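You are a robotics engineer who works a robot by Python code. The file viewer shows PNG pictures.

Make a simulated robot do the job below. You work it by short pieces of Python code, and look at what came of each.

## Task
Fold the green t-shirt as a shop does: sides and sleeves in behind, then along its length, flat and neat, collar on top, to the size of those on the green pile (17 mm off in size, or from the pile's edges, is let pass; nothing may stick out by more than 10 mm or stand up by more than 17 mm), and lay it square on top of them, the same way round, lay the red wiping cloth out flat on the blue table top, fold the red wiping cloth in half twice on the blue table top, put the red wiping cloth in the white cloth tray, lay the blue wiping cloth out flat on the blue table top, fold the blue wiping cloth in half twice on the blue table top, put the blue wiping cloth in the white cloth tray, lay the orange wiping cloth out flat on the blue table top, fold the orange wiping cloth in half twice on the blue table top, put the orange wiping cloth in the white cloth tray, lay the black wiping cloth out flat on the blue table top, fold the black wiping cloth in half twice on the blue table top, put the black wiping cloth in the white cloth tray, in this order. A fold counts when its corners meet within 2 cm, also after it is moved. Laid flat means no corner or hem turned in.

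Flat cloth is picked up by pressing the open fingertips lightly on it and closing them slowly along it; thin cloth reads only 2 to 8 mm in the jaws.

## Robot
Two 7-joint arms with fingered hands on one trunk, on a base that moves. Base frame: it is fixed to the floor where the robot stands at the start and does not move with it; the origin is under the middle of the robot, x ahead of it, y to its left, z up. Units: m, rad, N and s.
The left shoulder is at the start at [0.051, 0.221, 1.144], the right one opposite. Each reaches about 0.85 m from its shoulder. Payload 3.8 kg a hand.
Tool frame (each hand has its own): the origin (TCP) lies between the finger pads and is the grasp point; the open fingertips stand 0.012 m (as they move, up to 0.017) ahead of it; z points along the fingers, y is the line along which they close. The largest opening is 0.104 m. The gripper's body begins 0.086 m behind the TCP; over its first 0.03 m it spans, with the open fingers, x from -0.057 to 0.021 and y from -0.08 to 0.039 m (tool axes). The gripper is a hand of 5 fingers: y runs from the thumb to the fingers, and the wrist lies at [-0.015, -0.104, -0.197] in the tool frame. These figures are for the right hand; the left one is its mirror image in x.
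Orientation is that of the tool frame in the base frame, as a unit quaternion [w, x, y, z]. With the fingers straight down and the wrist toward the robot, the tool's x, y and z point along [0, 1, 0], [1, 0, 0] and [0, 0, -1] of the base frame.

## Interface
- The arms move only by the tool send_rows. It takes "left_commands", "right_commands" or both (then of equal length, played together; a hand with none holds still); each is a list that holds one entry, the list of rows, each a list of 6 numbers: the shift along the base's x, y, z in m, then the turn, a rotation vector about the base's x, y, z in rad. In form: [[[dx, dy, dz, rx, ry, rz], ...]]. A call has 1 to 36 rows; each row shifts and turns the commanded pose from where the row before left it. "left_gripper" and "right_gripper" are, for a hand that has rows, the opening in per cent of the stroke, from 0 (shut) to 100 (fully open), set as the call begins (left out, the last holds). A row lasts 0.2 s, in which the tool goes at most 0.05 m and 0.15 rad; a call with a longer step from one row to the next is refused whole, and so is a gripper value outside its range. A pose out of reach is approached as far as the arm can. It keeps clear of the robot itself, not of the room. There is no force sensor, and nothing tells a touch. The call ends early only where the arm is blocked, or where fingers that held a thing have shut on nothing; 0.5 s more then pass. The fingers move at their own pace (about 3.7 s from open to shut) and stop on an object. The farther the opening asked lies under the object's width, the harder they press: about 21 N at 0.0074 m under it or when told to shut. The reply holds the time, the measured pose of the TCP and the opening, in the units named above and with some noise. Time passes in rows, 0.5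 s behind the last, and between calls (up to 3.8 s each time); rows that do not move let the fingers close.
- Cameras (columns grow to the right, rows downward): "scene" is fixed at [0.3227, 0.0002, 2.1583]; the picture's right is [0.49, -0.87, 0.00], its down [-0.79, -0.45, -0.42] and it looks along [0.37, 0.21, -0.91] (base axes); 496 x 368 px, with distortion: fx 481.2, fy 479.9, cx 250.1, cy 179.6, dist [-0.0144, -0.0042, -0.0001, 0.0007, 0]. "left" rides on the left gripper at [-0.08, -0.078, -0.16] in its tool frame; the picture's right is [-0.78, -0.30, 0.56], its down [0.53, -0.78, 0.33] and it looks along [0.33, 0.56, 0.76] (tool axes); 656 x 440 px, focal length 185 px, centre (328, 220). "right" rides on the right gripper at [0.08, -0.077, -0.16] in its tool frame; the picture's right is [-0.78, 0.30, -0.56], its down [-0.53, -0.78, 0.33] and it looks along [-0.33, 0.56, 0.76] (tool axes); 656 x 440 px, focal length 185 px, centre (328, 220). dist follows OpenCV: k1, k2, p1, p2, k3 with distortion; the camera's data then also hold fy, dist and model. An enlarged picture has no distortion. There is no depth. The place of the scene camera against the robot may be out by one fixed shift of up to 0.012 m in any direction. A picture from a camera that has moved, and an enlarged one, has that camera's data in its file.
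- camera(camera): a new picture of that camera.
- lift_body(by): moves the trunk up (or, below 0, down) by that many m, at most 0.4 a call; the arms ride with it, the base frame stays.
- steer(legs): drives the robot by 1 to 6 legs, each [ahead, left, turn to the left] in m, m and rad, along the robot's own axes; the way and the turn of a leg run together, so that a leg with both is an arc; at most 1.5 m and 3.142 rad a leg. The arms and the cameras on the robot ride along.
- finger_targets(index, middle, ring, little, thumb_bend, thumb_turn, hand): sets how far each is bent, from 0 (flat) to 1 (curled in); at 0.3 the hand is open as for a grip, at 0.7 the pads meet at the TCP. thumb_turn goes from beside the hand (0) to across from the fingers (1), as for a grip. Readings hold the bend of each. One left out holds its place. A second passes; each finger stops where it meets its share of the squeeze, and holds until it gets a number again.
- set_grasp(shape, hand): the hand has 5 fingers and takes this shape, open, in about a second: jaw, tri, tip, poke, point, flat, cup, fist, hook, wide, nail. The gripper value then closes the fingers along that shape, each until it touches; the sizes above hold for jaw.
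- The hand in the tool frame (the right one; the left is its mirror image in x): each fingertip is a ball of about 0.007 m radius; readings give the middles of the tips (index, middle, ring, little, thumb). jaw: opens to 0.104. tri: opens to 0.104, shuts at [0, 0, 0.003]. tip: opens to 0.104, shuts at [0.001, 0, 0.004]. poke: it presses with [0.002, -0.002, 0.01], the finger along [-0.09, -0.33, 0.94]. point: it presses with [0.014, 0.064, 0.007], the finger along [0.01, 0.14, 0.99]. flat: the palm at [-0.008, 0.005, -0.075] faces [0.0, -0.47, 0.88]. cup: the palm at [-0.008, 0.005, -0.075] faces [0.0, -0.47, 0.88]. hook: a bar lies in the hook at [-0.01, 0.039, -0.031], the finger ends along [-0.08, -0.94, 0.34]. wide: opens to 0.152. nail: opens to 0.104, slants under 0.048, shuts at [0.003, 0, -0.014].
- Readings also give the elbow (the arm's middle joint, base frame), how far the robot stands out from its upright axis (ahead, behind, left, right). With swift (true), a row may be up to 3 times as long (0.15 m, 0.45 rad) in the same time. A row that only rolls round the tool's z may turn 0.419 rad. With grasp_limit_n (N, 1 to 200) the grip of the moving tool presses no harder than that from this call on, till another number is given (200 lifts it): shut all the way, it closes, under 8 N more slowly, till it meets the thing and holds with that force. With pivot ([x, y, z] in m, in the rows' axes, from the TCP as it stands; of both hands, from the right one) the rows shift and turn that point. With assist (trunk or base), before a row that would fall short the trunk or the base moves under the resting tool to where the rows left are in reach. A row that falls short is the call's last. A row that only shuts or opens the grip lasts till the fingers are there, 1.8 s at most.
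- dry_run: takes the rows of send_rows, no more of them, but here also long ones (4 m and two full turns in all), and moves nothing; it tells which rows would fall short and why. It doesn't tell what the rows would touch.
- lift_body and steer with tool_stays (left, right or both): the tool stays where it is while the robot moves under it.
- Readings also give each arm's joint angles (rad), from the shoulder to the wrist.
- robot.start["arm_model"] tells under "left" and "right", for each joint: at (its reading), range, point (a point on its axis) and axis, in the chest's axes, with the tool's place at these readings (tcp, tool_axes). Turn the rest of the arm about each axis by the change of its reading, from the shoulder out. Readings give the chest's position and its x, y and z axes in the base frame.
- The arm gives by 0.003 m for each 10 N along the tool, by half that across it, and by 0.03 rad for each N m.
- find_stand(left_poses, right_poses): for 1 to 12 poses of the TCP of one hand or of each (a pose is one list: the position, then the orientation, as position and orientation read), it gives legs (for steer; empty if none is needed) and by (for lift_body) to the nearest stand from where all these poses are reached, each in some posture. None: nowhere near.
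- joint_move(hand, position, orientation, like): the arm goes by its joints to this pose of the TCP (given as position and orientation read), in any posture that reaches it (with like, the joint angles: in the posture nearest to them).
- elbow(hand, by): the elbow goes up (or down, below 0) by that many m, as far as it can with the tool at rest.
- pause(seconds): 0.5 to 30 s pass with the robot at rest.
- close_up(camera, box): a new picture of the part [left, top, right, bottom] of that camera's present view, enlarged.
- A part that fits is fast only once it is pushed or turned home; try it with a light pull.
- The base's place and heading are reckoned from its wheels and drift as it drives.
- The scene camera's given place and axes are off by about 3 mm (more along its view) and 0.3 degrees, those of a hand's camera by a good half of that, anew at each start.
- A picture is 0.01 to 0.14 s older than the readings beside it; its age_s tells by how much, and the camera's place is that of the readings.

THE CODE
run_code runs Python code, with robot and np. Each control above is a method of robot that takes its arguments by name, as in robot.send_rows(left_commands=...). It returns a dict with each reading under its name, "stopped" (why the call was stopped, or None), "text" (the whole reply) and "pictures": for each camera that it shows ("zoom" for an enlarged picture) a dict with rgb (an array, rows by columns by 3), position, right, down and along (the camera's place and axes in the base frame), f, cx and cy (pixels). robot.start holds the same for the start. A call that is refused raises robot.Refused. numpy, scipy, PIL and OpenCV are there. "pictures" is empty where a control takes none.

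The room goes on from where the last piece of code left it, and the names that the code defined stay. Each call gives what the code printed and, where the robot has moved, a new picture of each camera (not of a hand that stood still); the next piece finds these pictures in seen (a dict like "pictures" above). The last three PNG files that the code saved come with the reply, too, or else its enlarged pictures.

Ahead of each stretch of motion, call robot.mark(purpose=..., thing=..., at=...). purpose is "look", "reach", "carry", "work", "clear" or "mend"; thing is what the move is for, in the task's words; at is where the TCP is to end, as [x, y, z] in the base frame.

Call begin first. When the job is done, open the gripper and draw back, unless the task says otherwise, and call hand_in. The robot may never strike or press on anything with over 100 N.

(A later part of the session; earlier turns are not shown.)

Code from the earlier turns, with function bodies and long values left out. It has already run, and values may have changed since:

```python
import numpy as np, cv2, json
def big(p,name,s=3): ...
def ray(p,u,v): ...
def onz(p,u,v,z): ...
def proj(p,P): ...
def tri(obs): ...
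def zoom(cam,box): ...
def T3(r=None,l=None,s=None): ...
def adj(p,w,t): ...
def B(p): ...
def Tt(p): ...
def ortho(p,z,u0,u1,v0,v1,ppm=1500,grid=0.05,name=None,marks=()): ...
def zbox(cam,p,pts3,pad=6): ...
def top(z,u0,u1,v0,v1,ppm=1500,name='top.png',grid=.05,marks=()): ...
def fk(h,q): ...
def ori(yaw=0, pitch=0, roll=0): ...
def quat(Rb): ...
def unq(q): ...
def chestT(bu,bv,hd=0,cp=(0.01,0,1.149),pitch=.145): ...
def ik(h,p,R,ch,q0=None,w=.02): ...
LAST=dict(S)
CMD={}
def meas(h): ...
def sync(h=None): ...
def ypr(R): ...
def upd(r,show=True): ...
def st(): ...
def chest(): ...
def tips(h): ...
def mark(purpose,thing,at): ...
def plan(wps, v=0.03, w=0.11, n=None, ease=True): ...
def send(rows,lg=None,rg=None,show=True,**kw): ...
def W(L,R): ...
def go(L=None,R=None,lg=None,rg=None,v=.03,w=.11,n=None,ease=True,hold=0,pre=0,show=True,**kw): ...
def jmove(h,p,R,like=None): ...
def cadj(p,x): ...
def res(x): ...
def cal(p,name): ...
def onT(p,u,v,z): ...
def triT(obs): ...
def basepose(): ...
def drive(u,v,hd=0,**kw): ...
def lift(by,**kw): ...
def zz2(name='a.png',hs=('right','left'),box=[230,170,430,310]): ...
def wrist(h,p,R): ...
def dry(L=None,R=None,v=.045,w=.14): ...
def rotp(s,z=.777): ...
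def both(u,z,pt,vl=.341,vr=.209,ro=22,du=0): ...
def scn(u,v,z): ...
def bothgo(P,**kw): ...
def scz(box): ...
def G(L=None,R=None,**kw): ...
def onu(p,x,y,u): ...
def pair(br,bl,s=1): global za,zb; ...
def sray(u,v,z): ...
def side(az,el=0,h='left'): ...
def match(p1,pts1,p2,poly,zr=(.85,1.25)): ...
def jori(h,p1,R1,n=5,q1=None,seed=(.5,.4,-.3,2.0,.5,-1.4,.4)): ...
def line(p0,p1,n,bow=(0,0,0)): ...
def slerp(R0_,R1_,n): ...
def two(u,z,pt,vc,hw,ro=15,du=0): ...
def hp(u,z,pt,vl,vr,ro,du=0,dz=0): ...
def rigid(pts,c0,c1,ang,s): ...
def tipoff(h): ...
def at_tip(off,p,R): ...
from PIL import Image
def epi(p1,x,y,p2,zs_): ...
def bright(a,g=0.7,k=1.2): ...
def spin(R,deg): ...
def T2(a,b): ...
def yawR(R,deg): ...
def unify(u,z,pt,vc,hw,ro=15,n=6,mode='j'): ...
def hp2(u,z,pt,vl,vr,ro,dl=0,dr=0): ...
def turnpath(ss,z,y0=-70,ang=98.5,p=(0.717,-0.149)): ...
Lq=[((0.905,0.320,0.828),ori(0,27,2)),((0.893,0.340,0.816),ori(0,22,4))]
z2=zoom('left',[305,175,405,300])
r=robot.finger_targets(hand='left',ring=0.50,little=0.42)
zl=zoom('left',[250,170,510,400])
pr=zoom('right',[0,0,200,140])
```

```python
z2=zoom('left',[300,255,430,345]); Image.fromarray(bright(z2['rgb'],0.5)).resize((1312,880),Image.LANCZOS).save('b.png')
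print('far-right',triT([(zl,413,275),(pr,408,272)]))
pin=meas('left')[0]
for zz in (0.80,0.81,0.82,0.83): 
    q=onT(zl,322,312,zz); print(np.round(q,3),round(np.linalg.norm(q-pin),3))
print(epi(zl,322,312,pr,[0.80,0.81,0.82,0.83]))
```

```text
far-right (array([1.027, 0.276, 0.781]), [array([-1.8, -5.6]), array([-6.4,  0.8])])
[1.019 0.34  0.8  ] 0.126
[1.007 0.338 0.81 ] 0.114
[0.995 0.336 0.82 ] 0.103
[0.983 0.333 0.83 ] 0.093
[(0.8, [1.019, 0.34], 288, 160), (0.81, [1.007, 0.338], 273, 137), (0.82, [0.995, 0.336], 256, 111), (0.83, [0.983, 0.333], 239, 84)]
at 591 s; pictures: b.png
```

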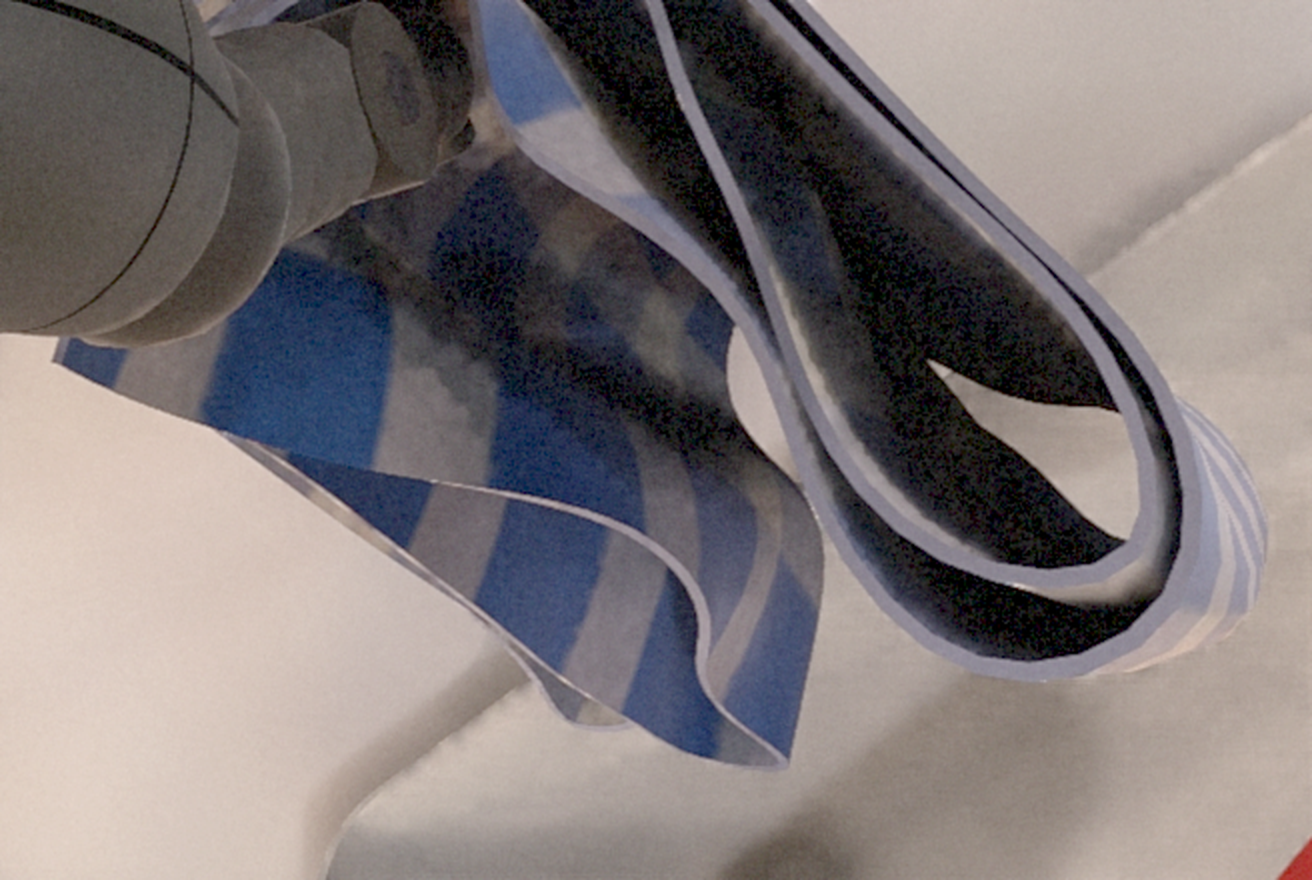

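```python
Lq=[((0.997,0.275,0.922),ori(-14,42,0)),((0.999,0.272,0.900),ori(-12,38,0)),((0.999,0.338,0.890),ori(-12,37,0)),((0.997,0.340,0.877),ori(-12,36,0))]
for p_,R_ in Lq: print(np.round(wrist('left',np.array(p_),R_),3))
G(L=Lq,v=0.016,w=0.07)
zl=zoom('left',[250,170,510,400]); Image.fromarray(bright(zl['rgb'],0.6)).save('b.png')
pr=zoom('right',[0,0,200,140]); Image.fromarray(bright(pr['rgb'])).save('a.png')
```

```text
[0.798 0.34  0.999]
[0.803 0.329 0.991]
[0.805 0.395 0.985]
[0.805 0.396 0.975]
dry ok
l [0.997 0.341 0.877] [-12.1  36.    0. ] err [ 0.3  0.5 -0.1] w 0.0006 elb [0.487 0.419 1.064] q [ 1.71  0.61 -1.88  0.8   0.07  0.05  1.7 ]
r [ 0.726 -0.175  0.865] [ 5.6 36.3 -0.1] err [0.1 0.4 0. ] w 0.0462 elb [ 0.266 -0.406  0.919] q [ 0.22  0.97 -0.28  2.26  0.02 -0.78  0.95]
at 594 s; pictures: scene, left, b.png, a.png
```

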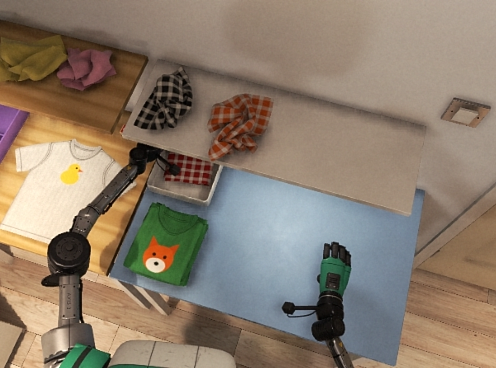

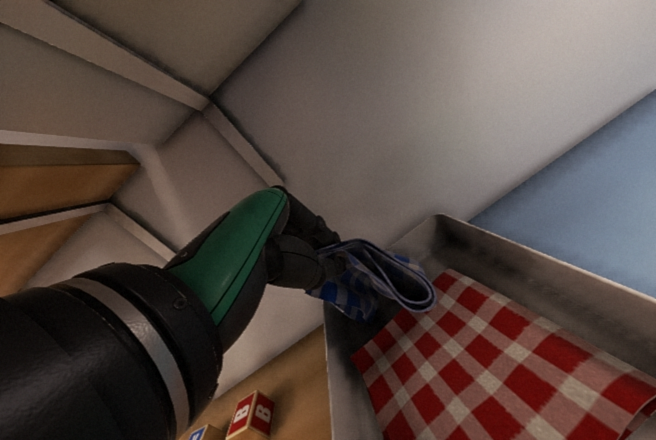

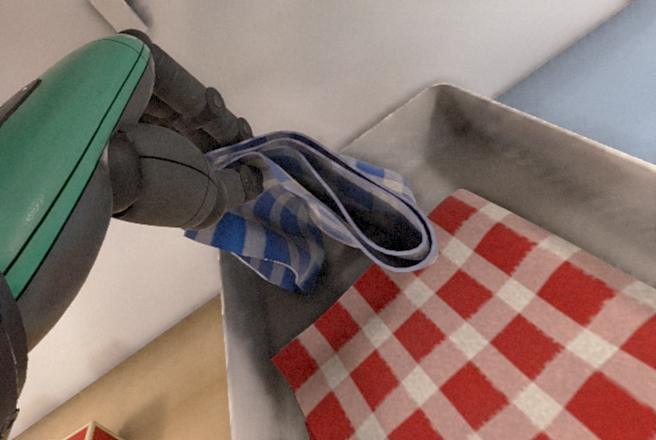

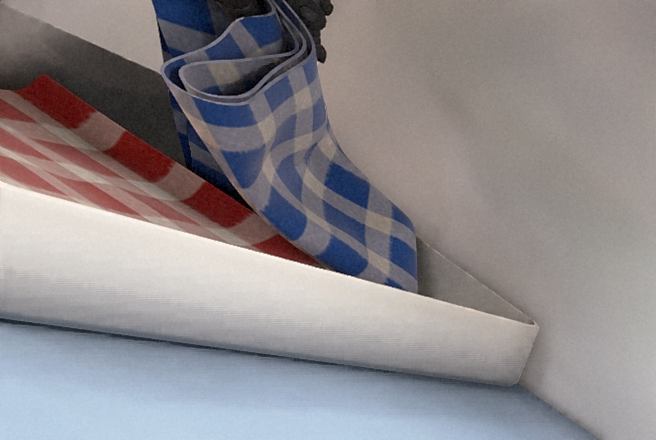

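```python
print(onT(zl,303,292,0.762))
Lq=[((0.955,0.322,0.868),ori(-7,35,0)),((0.925,0.312,0.852),ori(-3,31,0)),((0.900,0.315,0.834),ori(0,26,2))]
G(L=Lq,v=0.014,w=0.07)
zl=zoom('left',[250,150,510,380]); Image.fromarray(bright(zl['rgb'],0.6)).save('b.png')
pr=zoom('right',[0,0,200,140]); Image.fromarray(bright(pr['rgb'])).save('a.png')
top(0.775,0.82,0.98,0.20,0.42,3600,'t.png',grid=0.02)
```

```text
[1.012 0.371 0.762]
dry ok
l [0.9   0.316 0.834] [-0.3 26.   2. ] err [ 0.2  0.8 -0.5] w 0.0006 elb [0.457 0.464 1.108] q [ 1.93  0.79 -2.16  1.45  0.34 -0.55  1.66]
r [ 0.726 -0.175  0.865] [ 5.7 36.3 -0. ] err [0.1 0.4 0. ] w 0.0462 elb [ 0.267 -0.406  0.919] q [ 0.22  0.97 -0.28  2.26  0.02 -0.78  0.95]
at 597 s; pictures: scene, left, b.png, a.png, t.png
```

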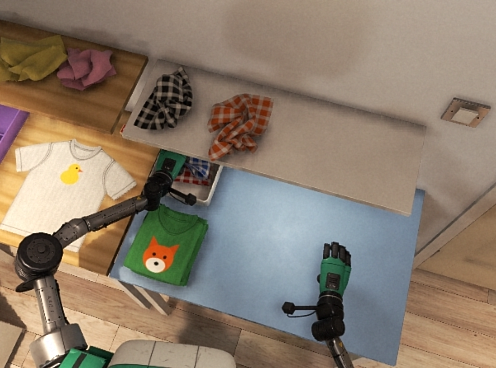

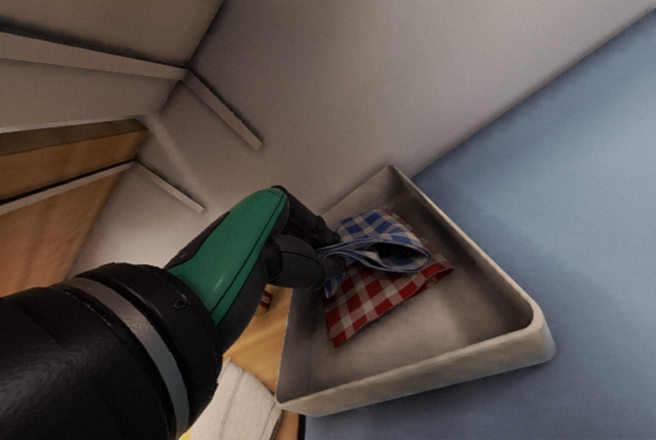

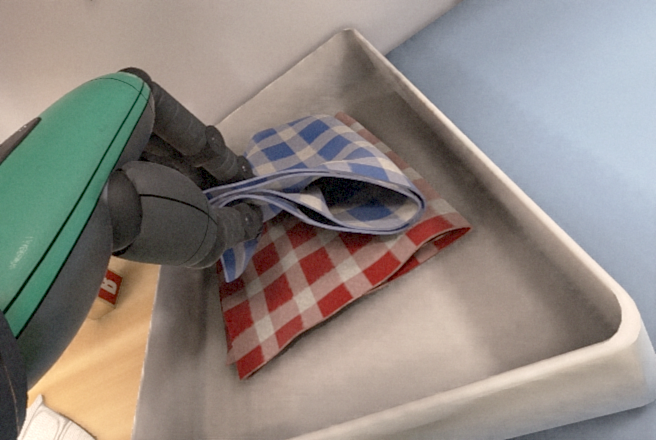

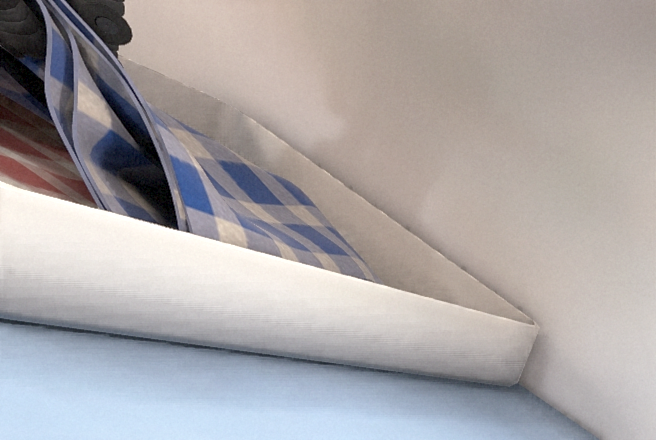

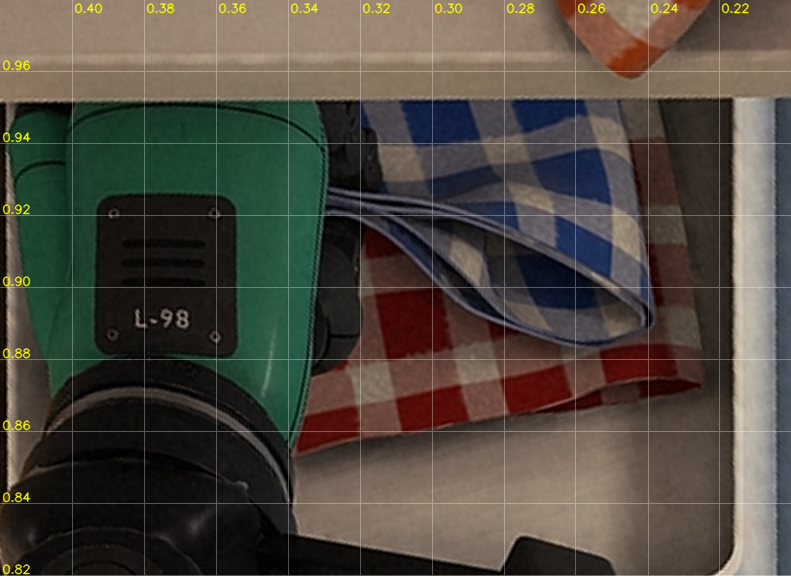

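```python
Lq=[((0.885,0.325,0.822),ori(0,22,3)),((0.872,0.335,0.810),ori(0,18,4))]
G(L=Lq,v=0.010,w=0.06)
z2=zoom('left',[305,165,445,315]); Image.fromarray(bright(z2['rgb'],0.55)).resize((1312,880),Image.LANCZOS).save('b.png')
pr=zoom('right',[0,0,160,110]); Image.fromarray(bright(pr['rgb'])).save('a.png')
```

```text
dry ok
l [0.873 0.336 0.81 ] [-0.1 18.   3.9] err [0.5 1.  0.5] w 0.0006 elb [0.446 0.476 1.105] q [ 1.92  0.84 -2.14  1.49  0.59 -0.57  1.38]
r [ 0.726 -0.175  0.865] [ 5.6 36.3 -0.1] err [0.1 0.4 0.4] w 0.0462 elb [ 0.267 -0.407  0.919] q [ 0.22  0.97 -0.28  2.26  0.03 -0.78  0.95]
at 599 s; pictures: scene, left, b.png, a.png
```

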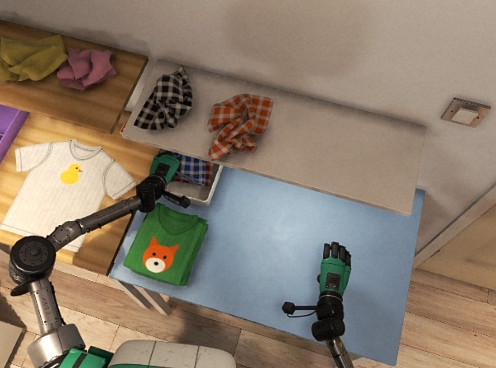

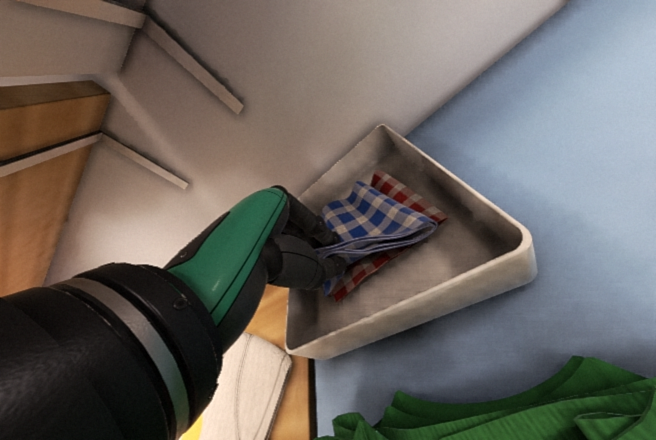

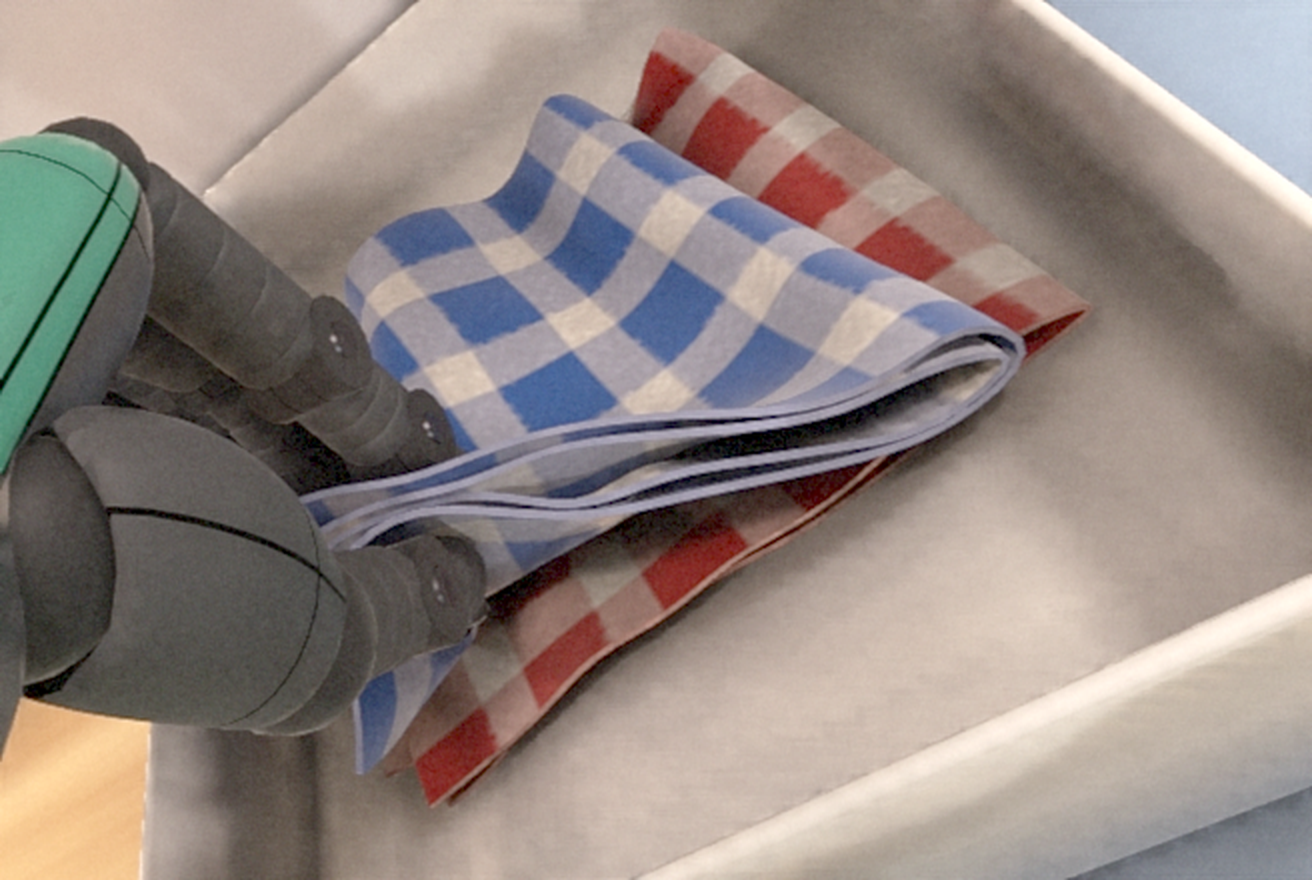

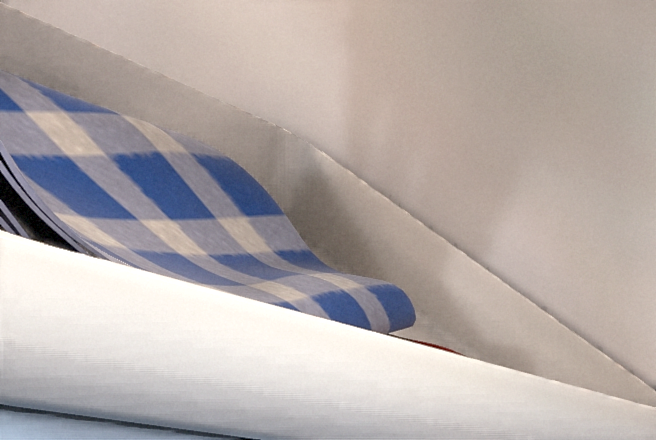

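```python
for a,b in [((385,226),(225,158)),((445,208),(288,222)),((490,198),(303,252)),((530,150),(340,275)),((550,97),(400,285)),((395,293),(160,135)),((510,252),(230,237))]:
    r=triT([(z2,a[0]/2,a[1]/2),(pr,*b)]); print(np.round(r[0],3),np.round(np.abs(r[1]).max(),1))
ortho(z2,0.772,0.82,1.06,0.19,0.42,3000,0.02,'a.png')
top(0.775,0.80,0.98,0.20,0.42,3600,'t.png',grid=0.02)
```

```text
[0.968 0.335 0.8  ] 11.9
[0.981 0.325 0.787] 7.6
[0.979 0.315 0.781] 10.0
[0.978 0.299 0.783] 12.7
[0.986 0.287 0.79 ] 5.1
[0.951 0.339 0.796] 7.1
[0.957 0.315 0.778] 15.5
at 599 s; pictures: a.png, t.png
```

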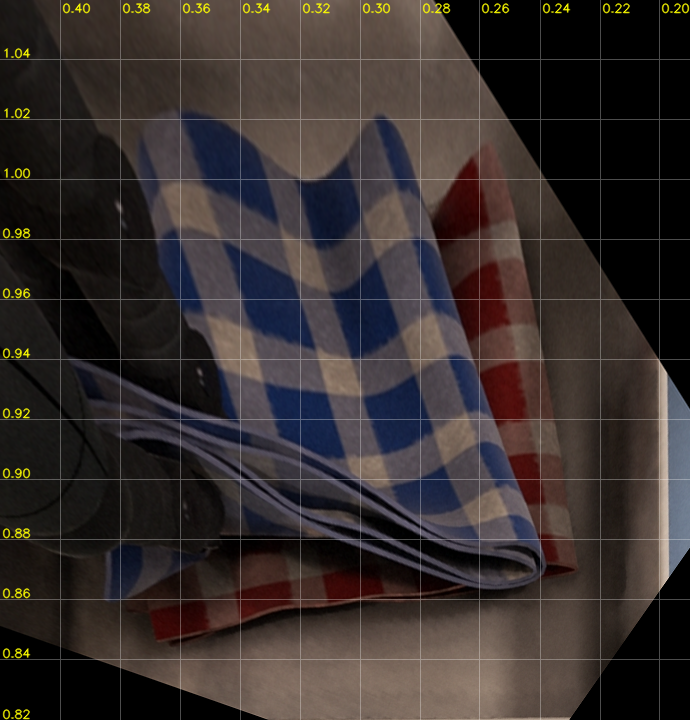

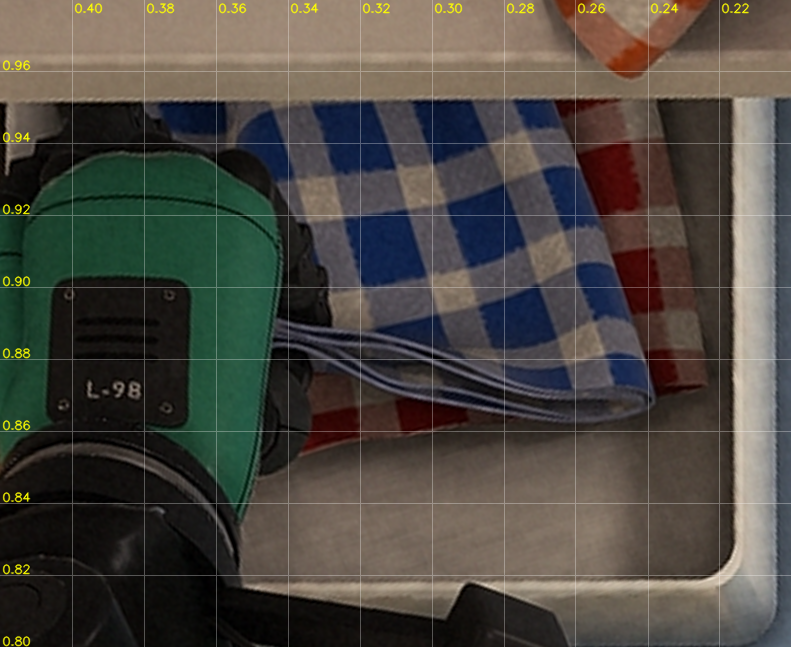

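```python
G(L=[((0.888,0.333,0.801),ori(0,17,3))],n=4,show=False)
mark('clear','blue wiping cloth',(0.865,0.32,0.865))
Lq=[((0.884,0.335,0.801),ori(0,14,4)),((0.856,0.338,0.801),ori(0,3,5)),((0.855,0.335,0.825),ori(0,6,5)),((0.865,0.32,0.865),ori(0,22,3))]
G(L=Lq,lg=26,pre=3,v=0.013,w=0.07)
zl=zoom('left',[290,185,480,350]); Image.fromarray(bright(zl['rgb'])).resize((1312,880),Image.LANCZOS).save('b.png')
ortho(zl,0.776,0.81,1.03,0.20,0.42,3600,0.02,'t.png')
```

```text
dry ok
dry ok
l [0.865 0.32  0.865] [-0.3 22.   2.8] err [ 0.2  0.  -0.2] w 0.0263 elb [0.43  0.49  1.118] q [ 2.    0.92 -2.09  1.63  0.56 -0.65  1.38]
r [ 0.726 -0.175  0.865] [ 5.6 36.3 -0.1] err [0.2 0.3 0.1] w 0.0462 elb [ 0.267 -0.407  0.919] q [ 0.22  0.97 -0.28  2.26  0.03 -0.78  0.95]
at 604 s; pictures: scene, left, b.png, t.png
```

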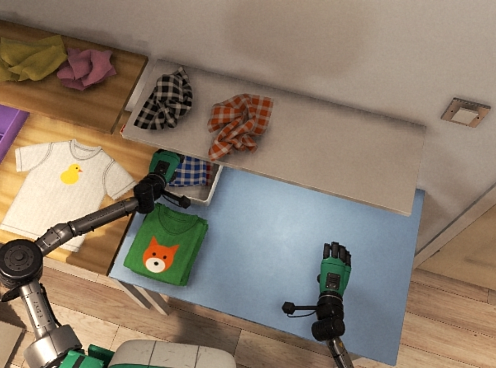

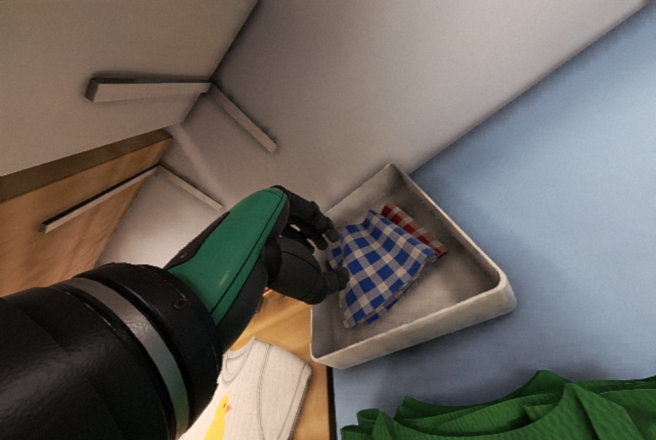

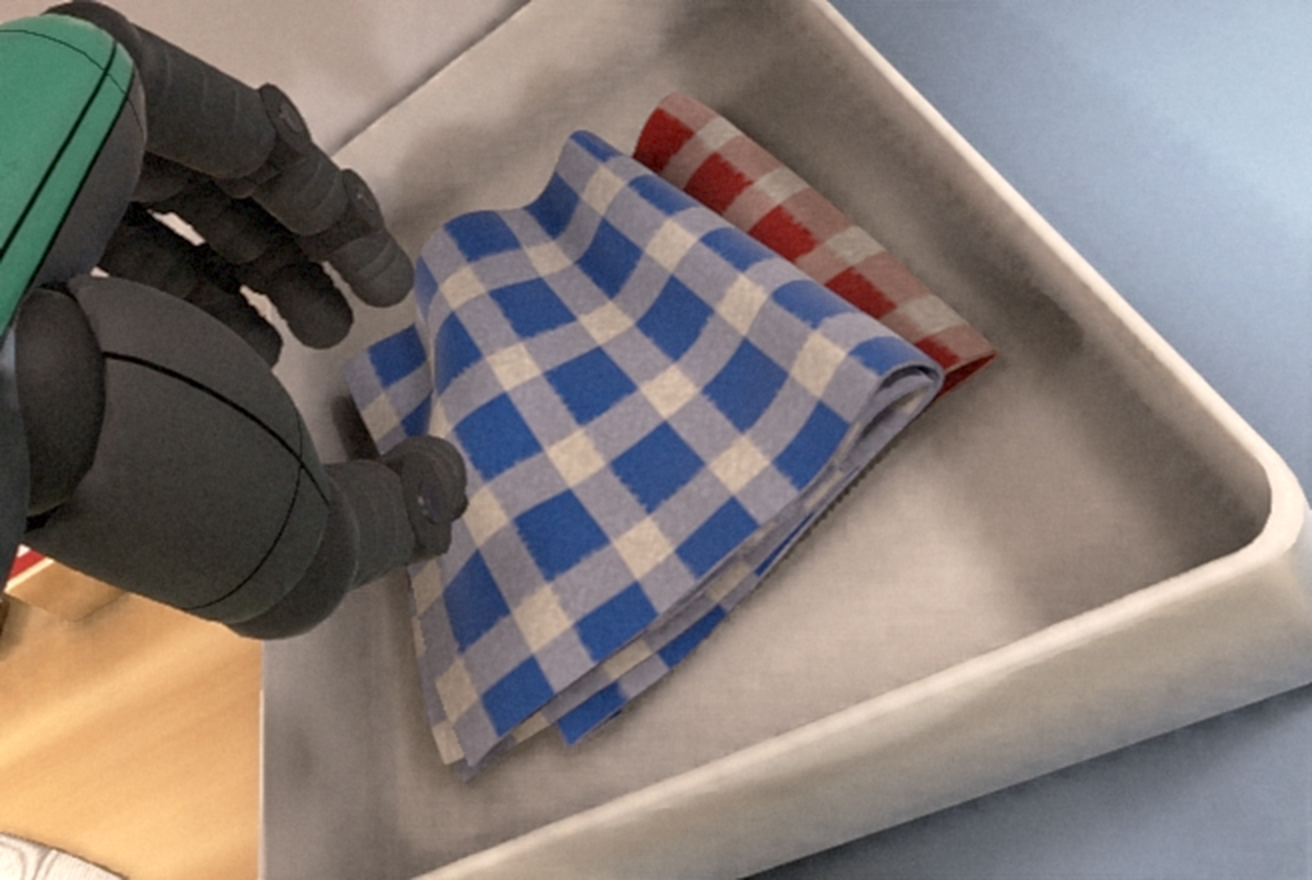

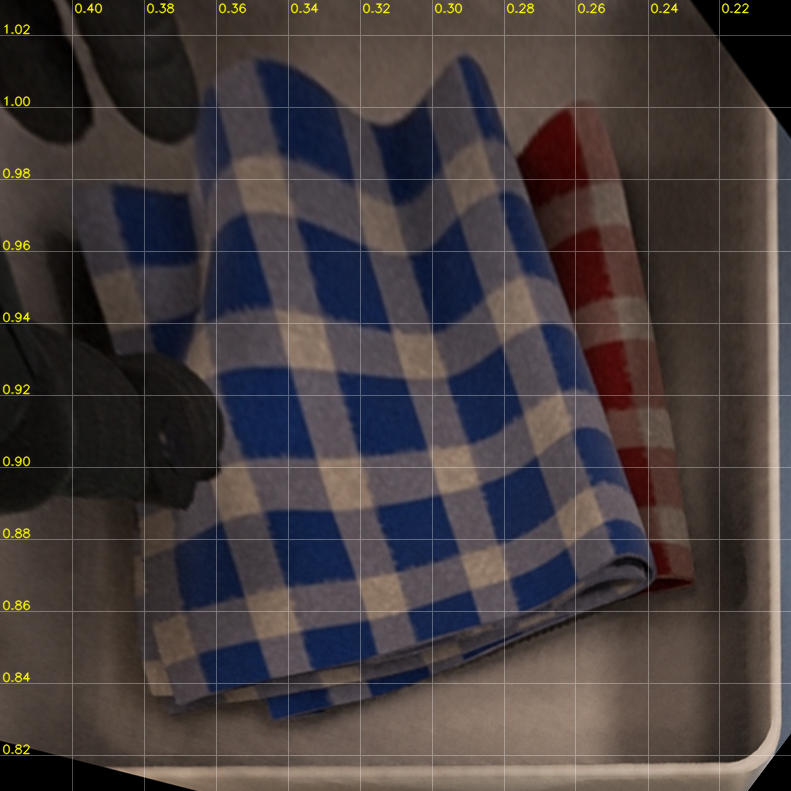

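```python
z2=zoom('left',[335,245,445,335]); Image.fromarray(bright(z2['rgb'],0.6)).resize((1312,880),Image.LANCZOS).save('b.png')
top(0.77,0.80,0.96,0.20,0.42,4200,'t.png',grid=0.02)
```

```text
at 604 s; pictures: b.png, t.png
```

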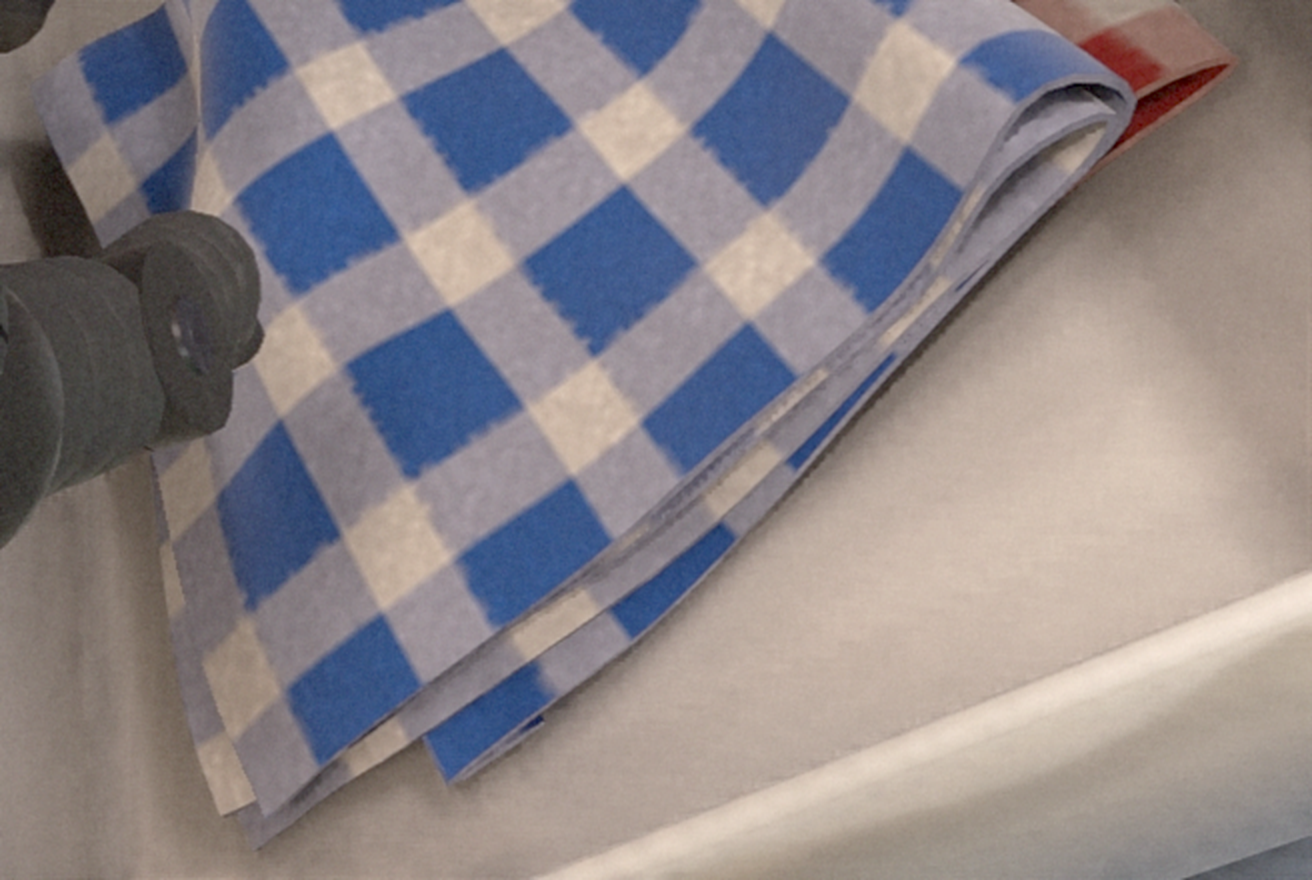

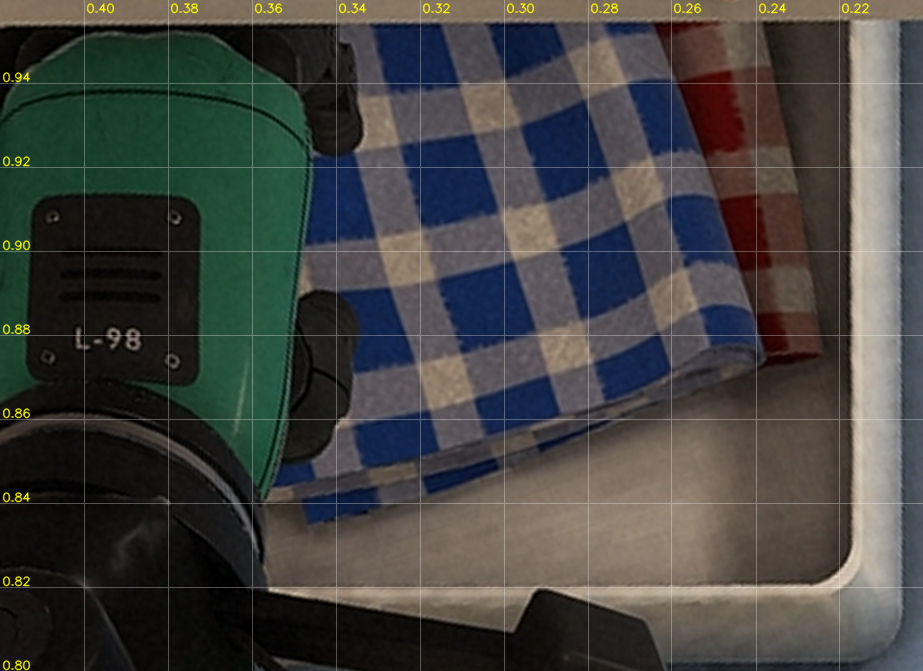

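```python
z2=zoom('left',[315,195,405,275]); Image.fromarray(bright(z2['rgb'],0.6)).save('b.png')
pr=zoom('right',[20,10,140,90]); Image.fromarray(bright(pr['rgb'])).save('a.png')
```

```text
at 604 s; pictures: b.png, a.png
```

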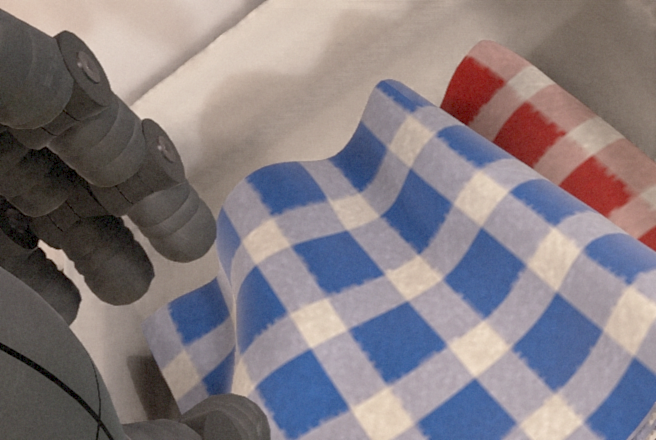

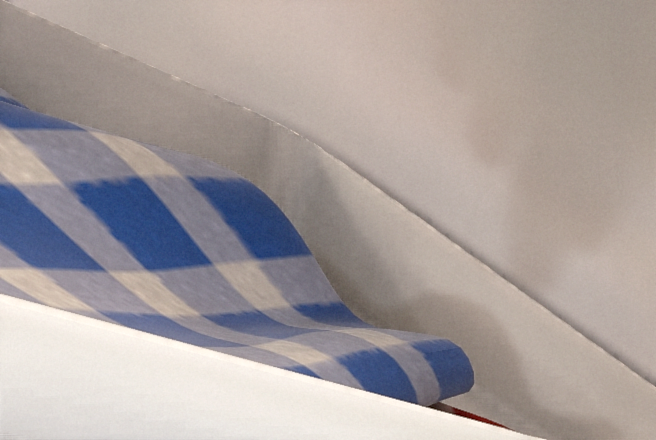

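```python
for nm,a,b in [('crest far',(246,177),(250,181)),('crest s1',(262,240),(140,157)),('crest s2',(318,318),(15,155)),('valley s1',(352,210),(262,290)),('valley s2',(412,277),(150,295)),('fold far',(385,80),(450,340))]:
    r=triT([(z2,*a),(pr,*b)]); print(nm,np.round(r[0],3),np.round(np.abs(r[1]).max(),1))
print(onT(z2,146,320,0.775), onT(z2,218,278,0.778))
def frame(y,z):
    y=np.array(y,float); z=np.array(z,float); z/=np.linalg.norm(z); y-=z*(y@z); y/=np.linalg.norm(y); return np.c_[np.cross(y,z),y,z]
def across(yaw,tilt,pitch=0): return ori(yaw,pitch,-tilt)
for yw,tl in [(-78,30),(-78,38),(-70,38)]:
    R_=across(yw,tl); print(np.round(R_,2), np.round(wrist('left',np.array([0.958,0.337,0.79]),R_),3))
```

```text
crest far [0.979 0.336 0.799] 8.1
crest s1 [0.957 0.338 0.793] 8.4
crest s2 [0.928 0.331 0.783] 7.2
valley s1 [0.967 0.315 0.775] 4.9
valley s2 [0.937 0.307 0.767] 10.0
fold far [0.989 0.285 0.791] 8.5
[0.978 0.4   0.775] [0.973 0.366 0.778]
[[ 0.85  0.21 -0.49]
 [ 0.18 -0.98 -0.1 ]
 [-0.5   0.   -0.87]] [1.045 0.462 0.953]
[[ 0.77  0.21 -0.6 ]
 [ 0.16 -0.98 -0.13]
 [-0.62  0.   -0.79]] [1.067 0.466 0.936]
[[ 0.74  0.34 -0.58]
 [ 0.27 -0.94 -0.21]
 [-0.62  0.   -0.79]] [1.048 0.48  0.936]
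at 604 s; pictures: none, as the robot has not moved
```

```python
Rj=ori(-78,0,36); print(np.round(Rj,2)); pj=np.array([0.963,0.338,0.788]); print(wrist('left',pj,Rj))
mark('mend','blue wiping cloth',pj)
Lp=[((0.89,0.32,0.872),ori(-25,20,16)),((0.935,0.33,0.85),ori(-58,8,31)),(pj+[-0.003,0,0.03],Rj)]
for p_,R_ in Lp: print(np.round(wrist('left',np.array(p_),R_),3))
print(dry(Lp+[(pj,Rj)],None))
```

```text
[[ 0.79  0.21  0.57]
 [ 0.17 -0.98  0.12]
 [ 0.59  0.   -0.81]]
[0.84  0.418 0.956]
[0.725 0.353 1.018]
[0.792 0.391 1.01 ]
[0.837 0.418 0.986]
left hand would fall short: row 11 (row 11: the arm is stretched; short by 0.033 m and 0.035 rad; the last pose is in reach with the trunk moved by -0.1 m; with assist the robot looks for a place from which the rows are in reach)
False
at 604 s; pictures: scene
```

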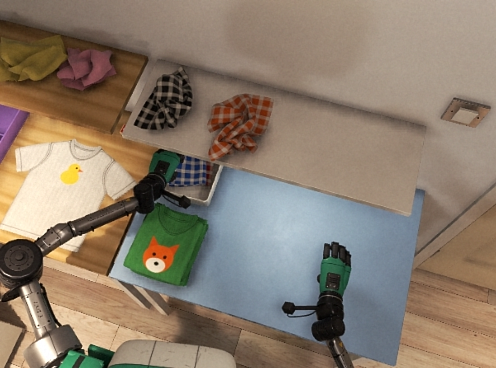

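```python
drive(0.225,0.11,0)
p0,R0_=CMD['left']
Lp=[((0.935,0.36,0.862),ori(-28,18,18)),((0.95,0.345,0.842),ori(-60,7,32)),(pj+[-0.002,0,0.03],Rj)]
assert dry(Lp+[(pj,Rj)],None)
go(L=Lp,lg=40,w=0.11)
t=tips('left'); print(t)
zl=zoom('left',[270,170,470,330]); Image.fromarray(bright(zl['rgb'],0.6)).resize((1312,880),Image.LANCZOS).save('b.png')
ortho(zl,0.785,0.86,1.03,0.24,0.42,4000,0.02,'t.png',marks=[tuple(x[:2]) for x in t])
```

```text
l [0.927 0.379 0.865] [-0.5 21.8  2.9] err [0. 0. 0.] w 0.0263 elb [0.493 0.55  1.119] q [ 2.    0.92 -2.09  1.63  0.57 -0.65  1.38]
r [ 0.785 -0.116  0.865] [ 5.3 36.2 -0.1] err [0. 0. 0.] w 0.0462 elb [ 0.324 -0.346  0.919] q [ 0.22  0.97 -0.28  2.26  0.03 -0.78  0.95]
base [ 0.225  0.112 -0.004] [0.75, 0.37, 0.52, 0.54]
dry ok
l [0.96  0.337 0.819] [-78.1  -0.   35.9] err [-1.1 -1.2  0.7] w 0.0417 elb [0.53  0.509 1.064] q [ 1.7   0.74 -1.75  1.12  2.1  -0.54 -1.52]
r [ 0.785 -0.117  0.865] [ 5.2 36.4  0. ] err [-0.6 -0.7  0.4] w 0.0462 elb [ 0.324 -0.346  0.919] q [ 0.22  0.97 -0.28  2.26  0.03 -0.78  0.95]
[[0.962 0.309 0.812]
 [0.977 0.312 0.822]
 [0.987 0.314 0.833]
 [0.992 0.313 0.853]
 [0.955 0.365 0.817]]
at 609 s; pictures: scene, right, left, b.png, t.png
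```

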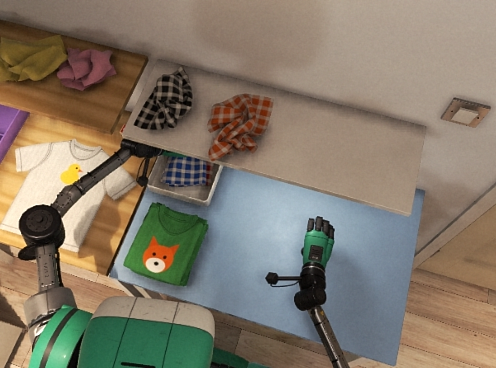

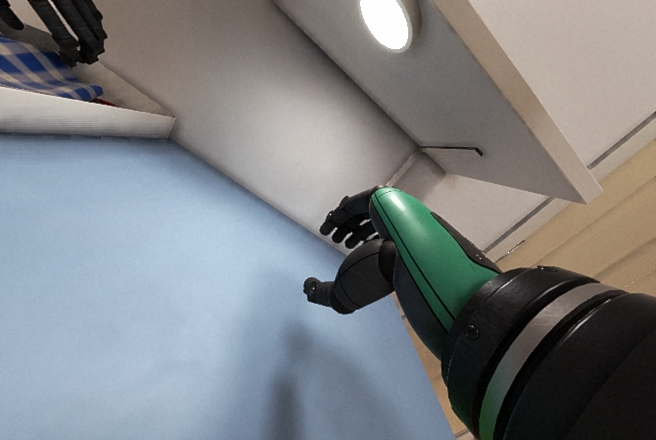

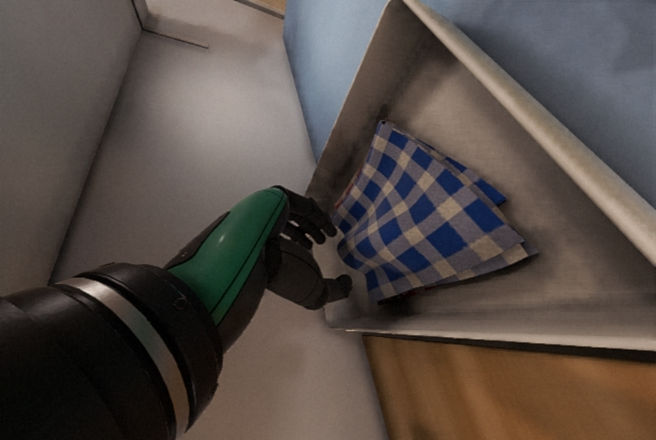

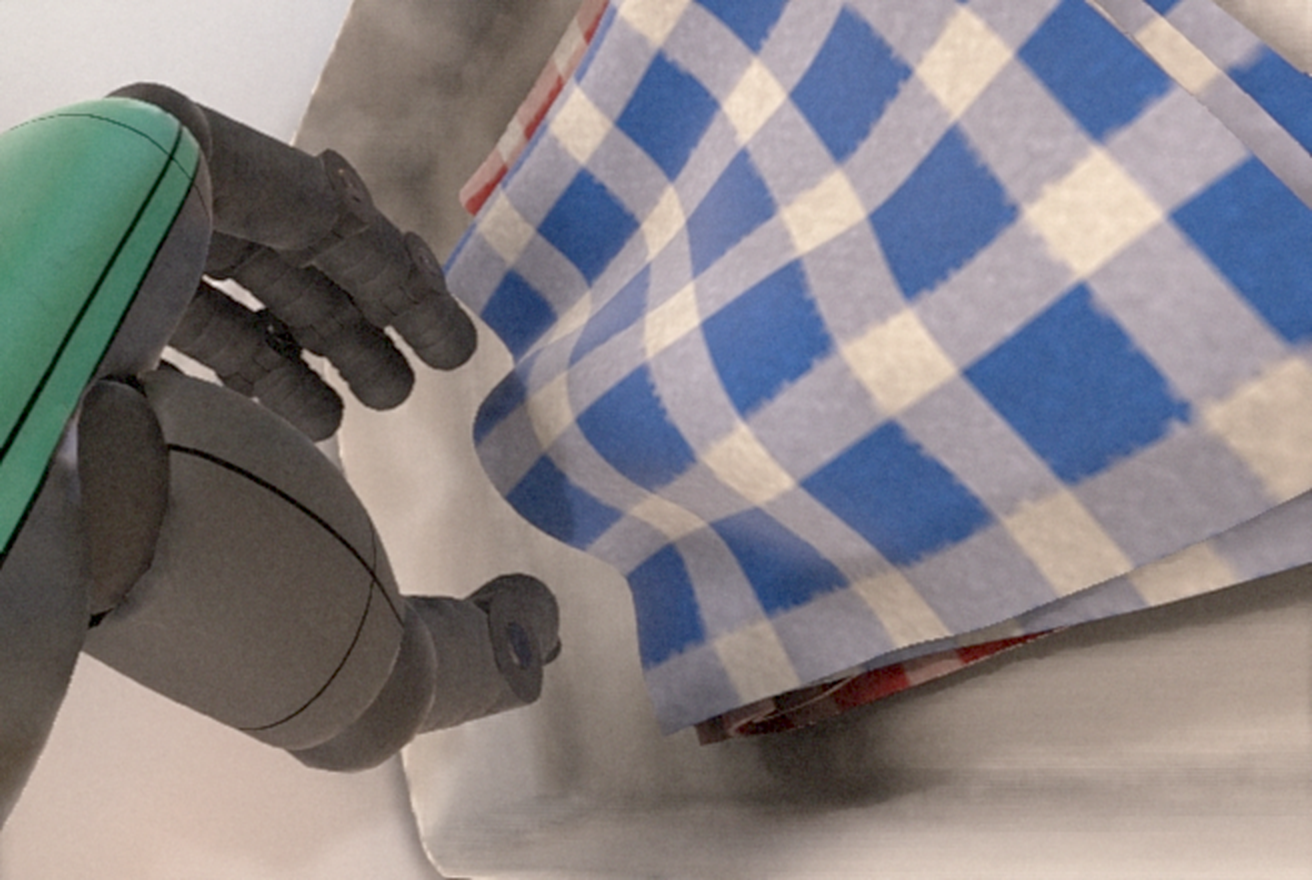

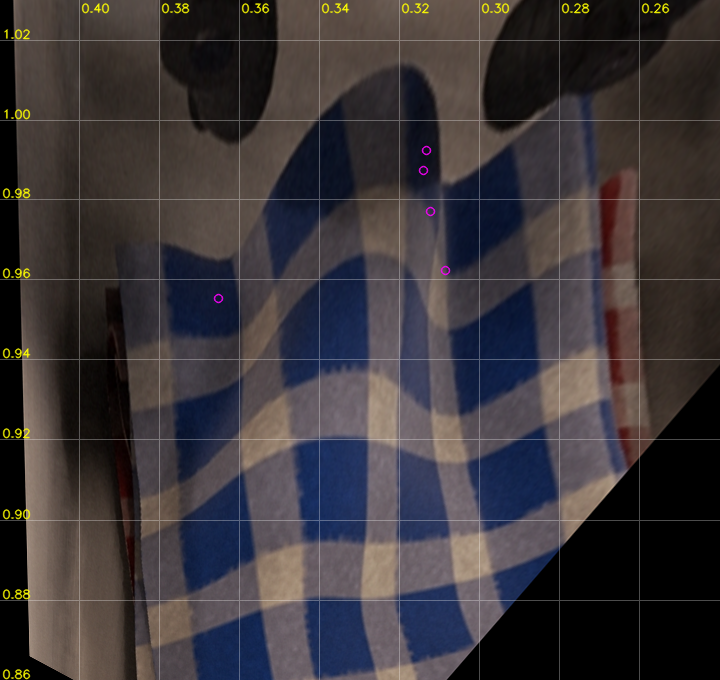

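```python
st()
pl=robot.camera(camera='left')['pictures']['left']
Image.fromarray(pl['rgb']).resize((1312,880),Image.LANCZOS).save('l.png')
```

```text
l [0.96  0.337 0.819] [-78.1  -0.   35.9] err [-1.1 -1.2  0.7] w 0.0417 elb [0.53  0.509 1.064] q [ 1.7   0.74 -1.75  1.12  2.1  -0.54 -1.52]
r [ 0.785 -0.117  0.865] [ 5.2 36.4  0. ] err [-0.6 -0.7  0.4] w 0.0462 elb [ 0.324 -0.346  0.919] q [ 0.22  0.97 -0.28  2.26  0.03 -0.78  0.95]
at 609 s; pictures: l.png
```

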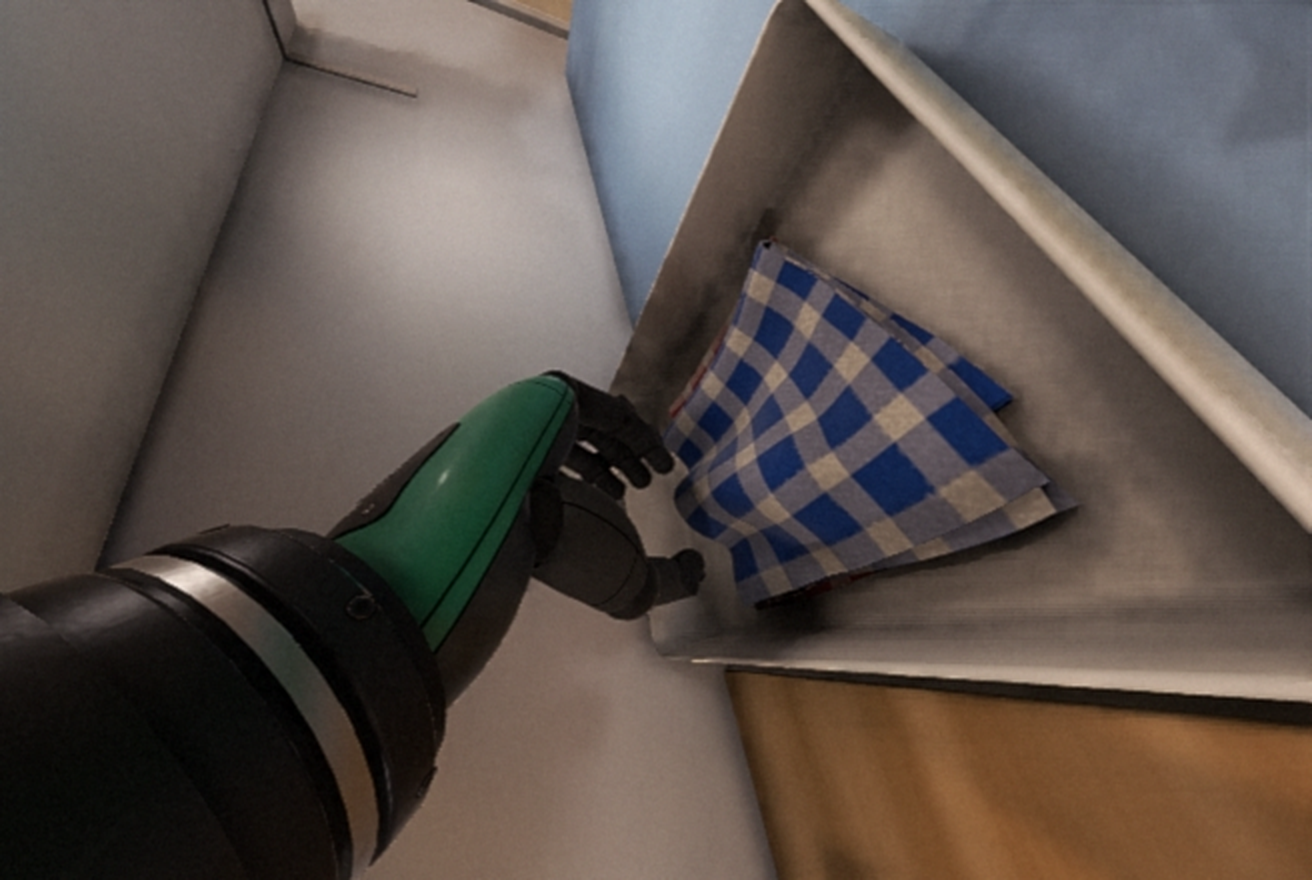

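```python
print(np.round(tips('left'),3))
z1=zoom('left',[310,100,560,320])
ortho(z1,0.777,0.80,1.03,0.20,0.42,3600,0.05,'o.png')
Image.fromarray(bright(z1['rgb'],0.7,1.1) if True else z1['rgb']).save('z.png')
print(z1['rgb'].shape, Tt(z1['position']))
```

```text
[[0.962 0.309 0.812]
 [0.977 0.312 0.822]
 [0.987 0.314 0.833]
 [0.992 0.313 0.853]
 [0.955 0.365 0.817]]
(440, 656, 3) [0.789 0.38  0.902]
at 609 s; pictures: o.png, z.png
```

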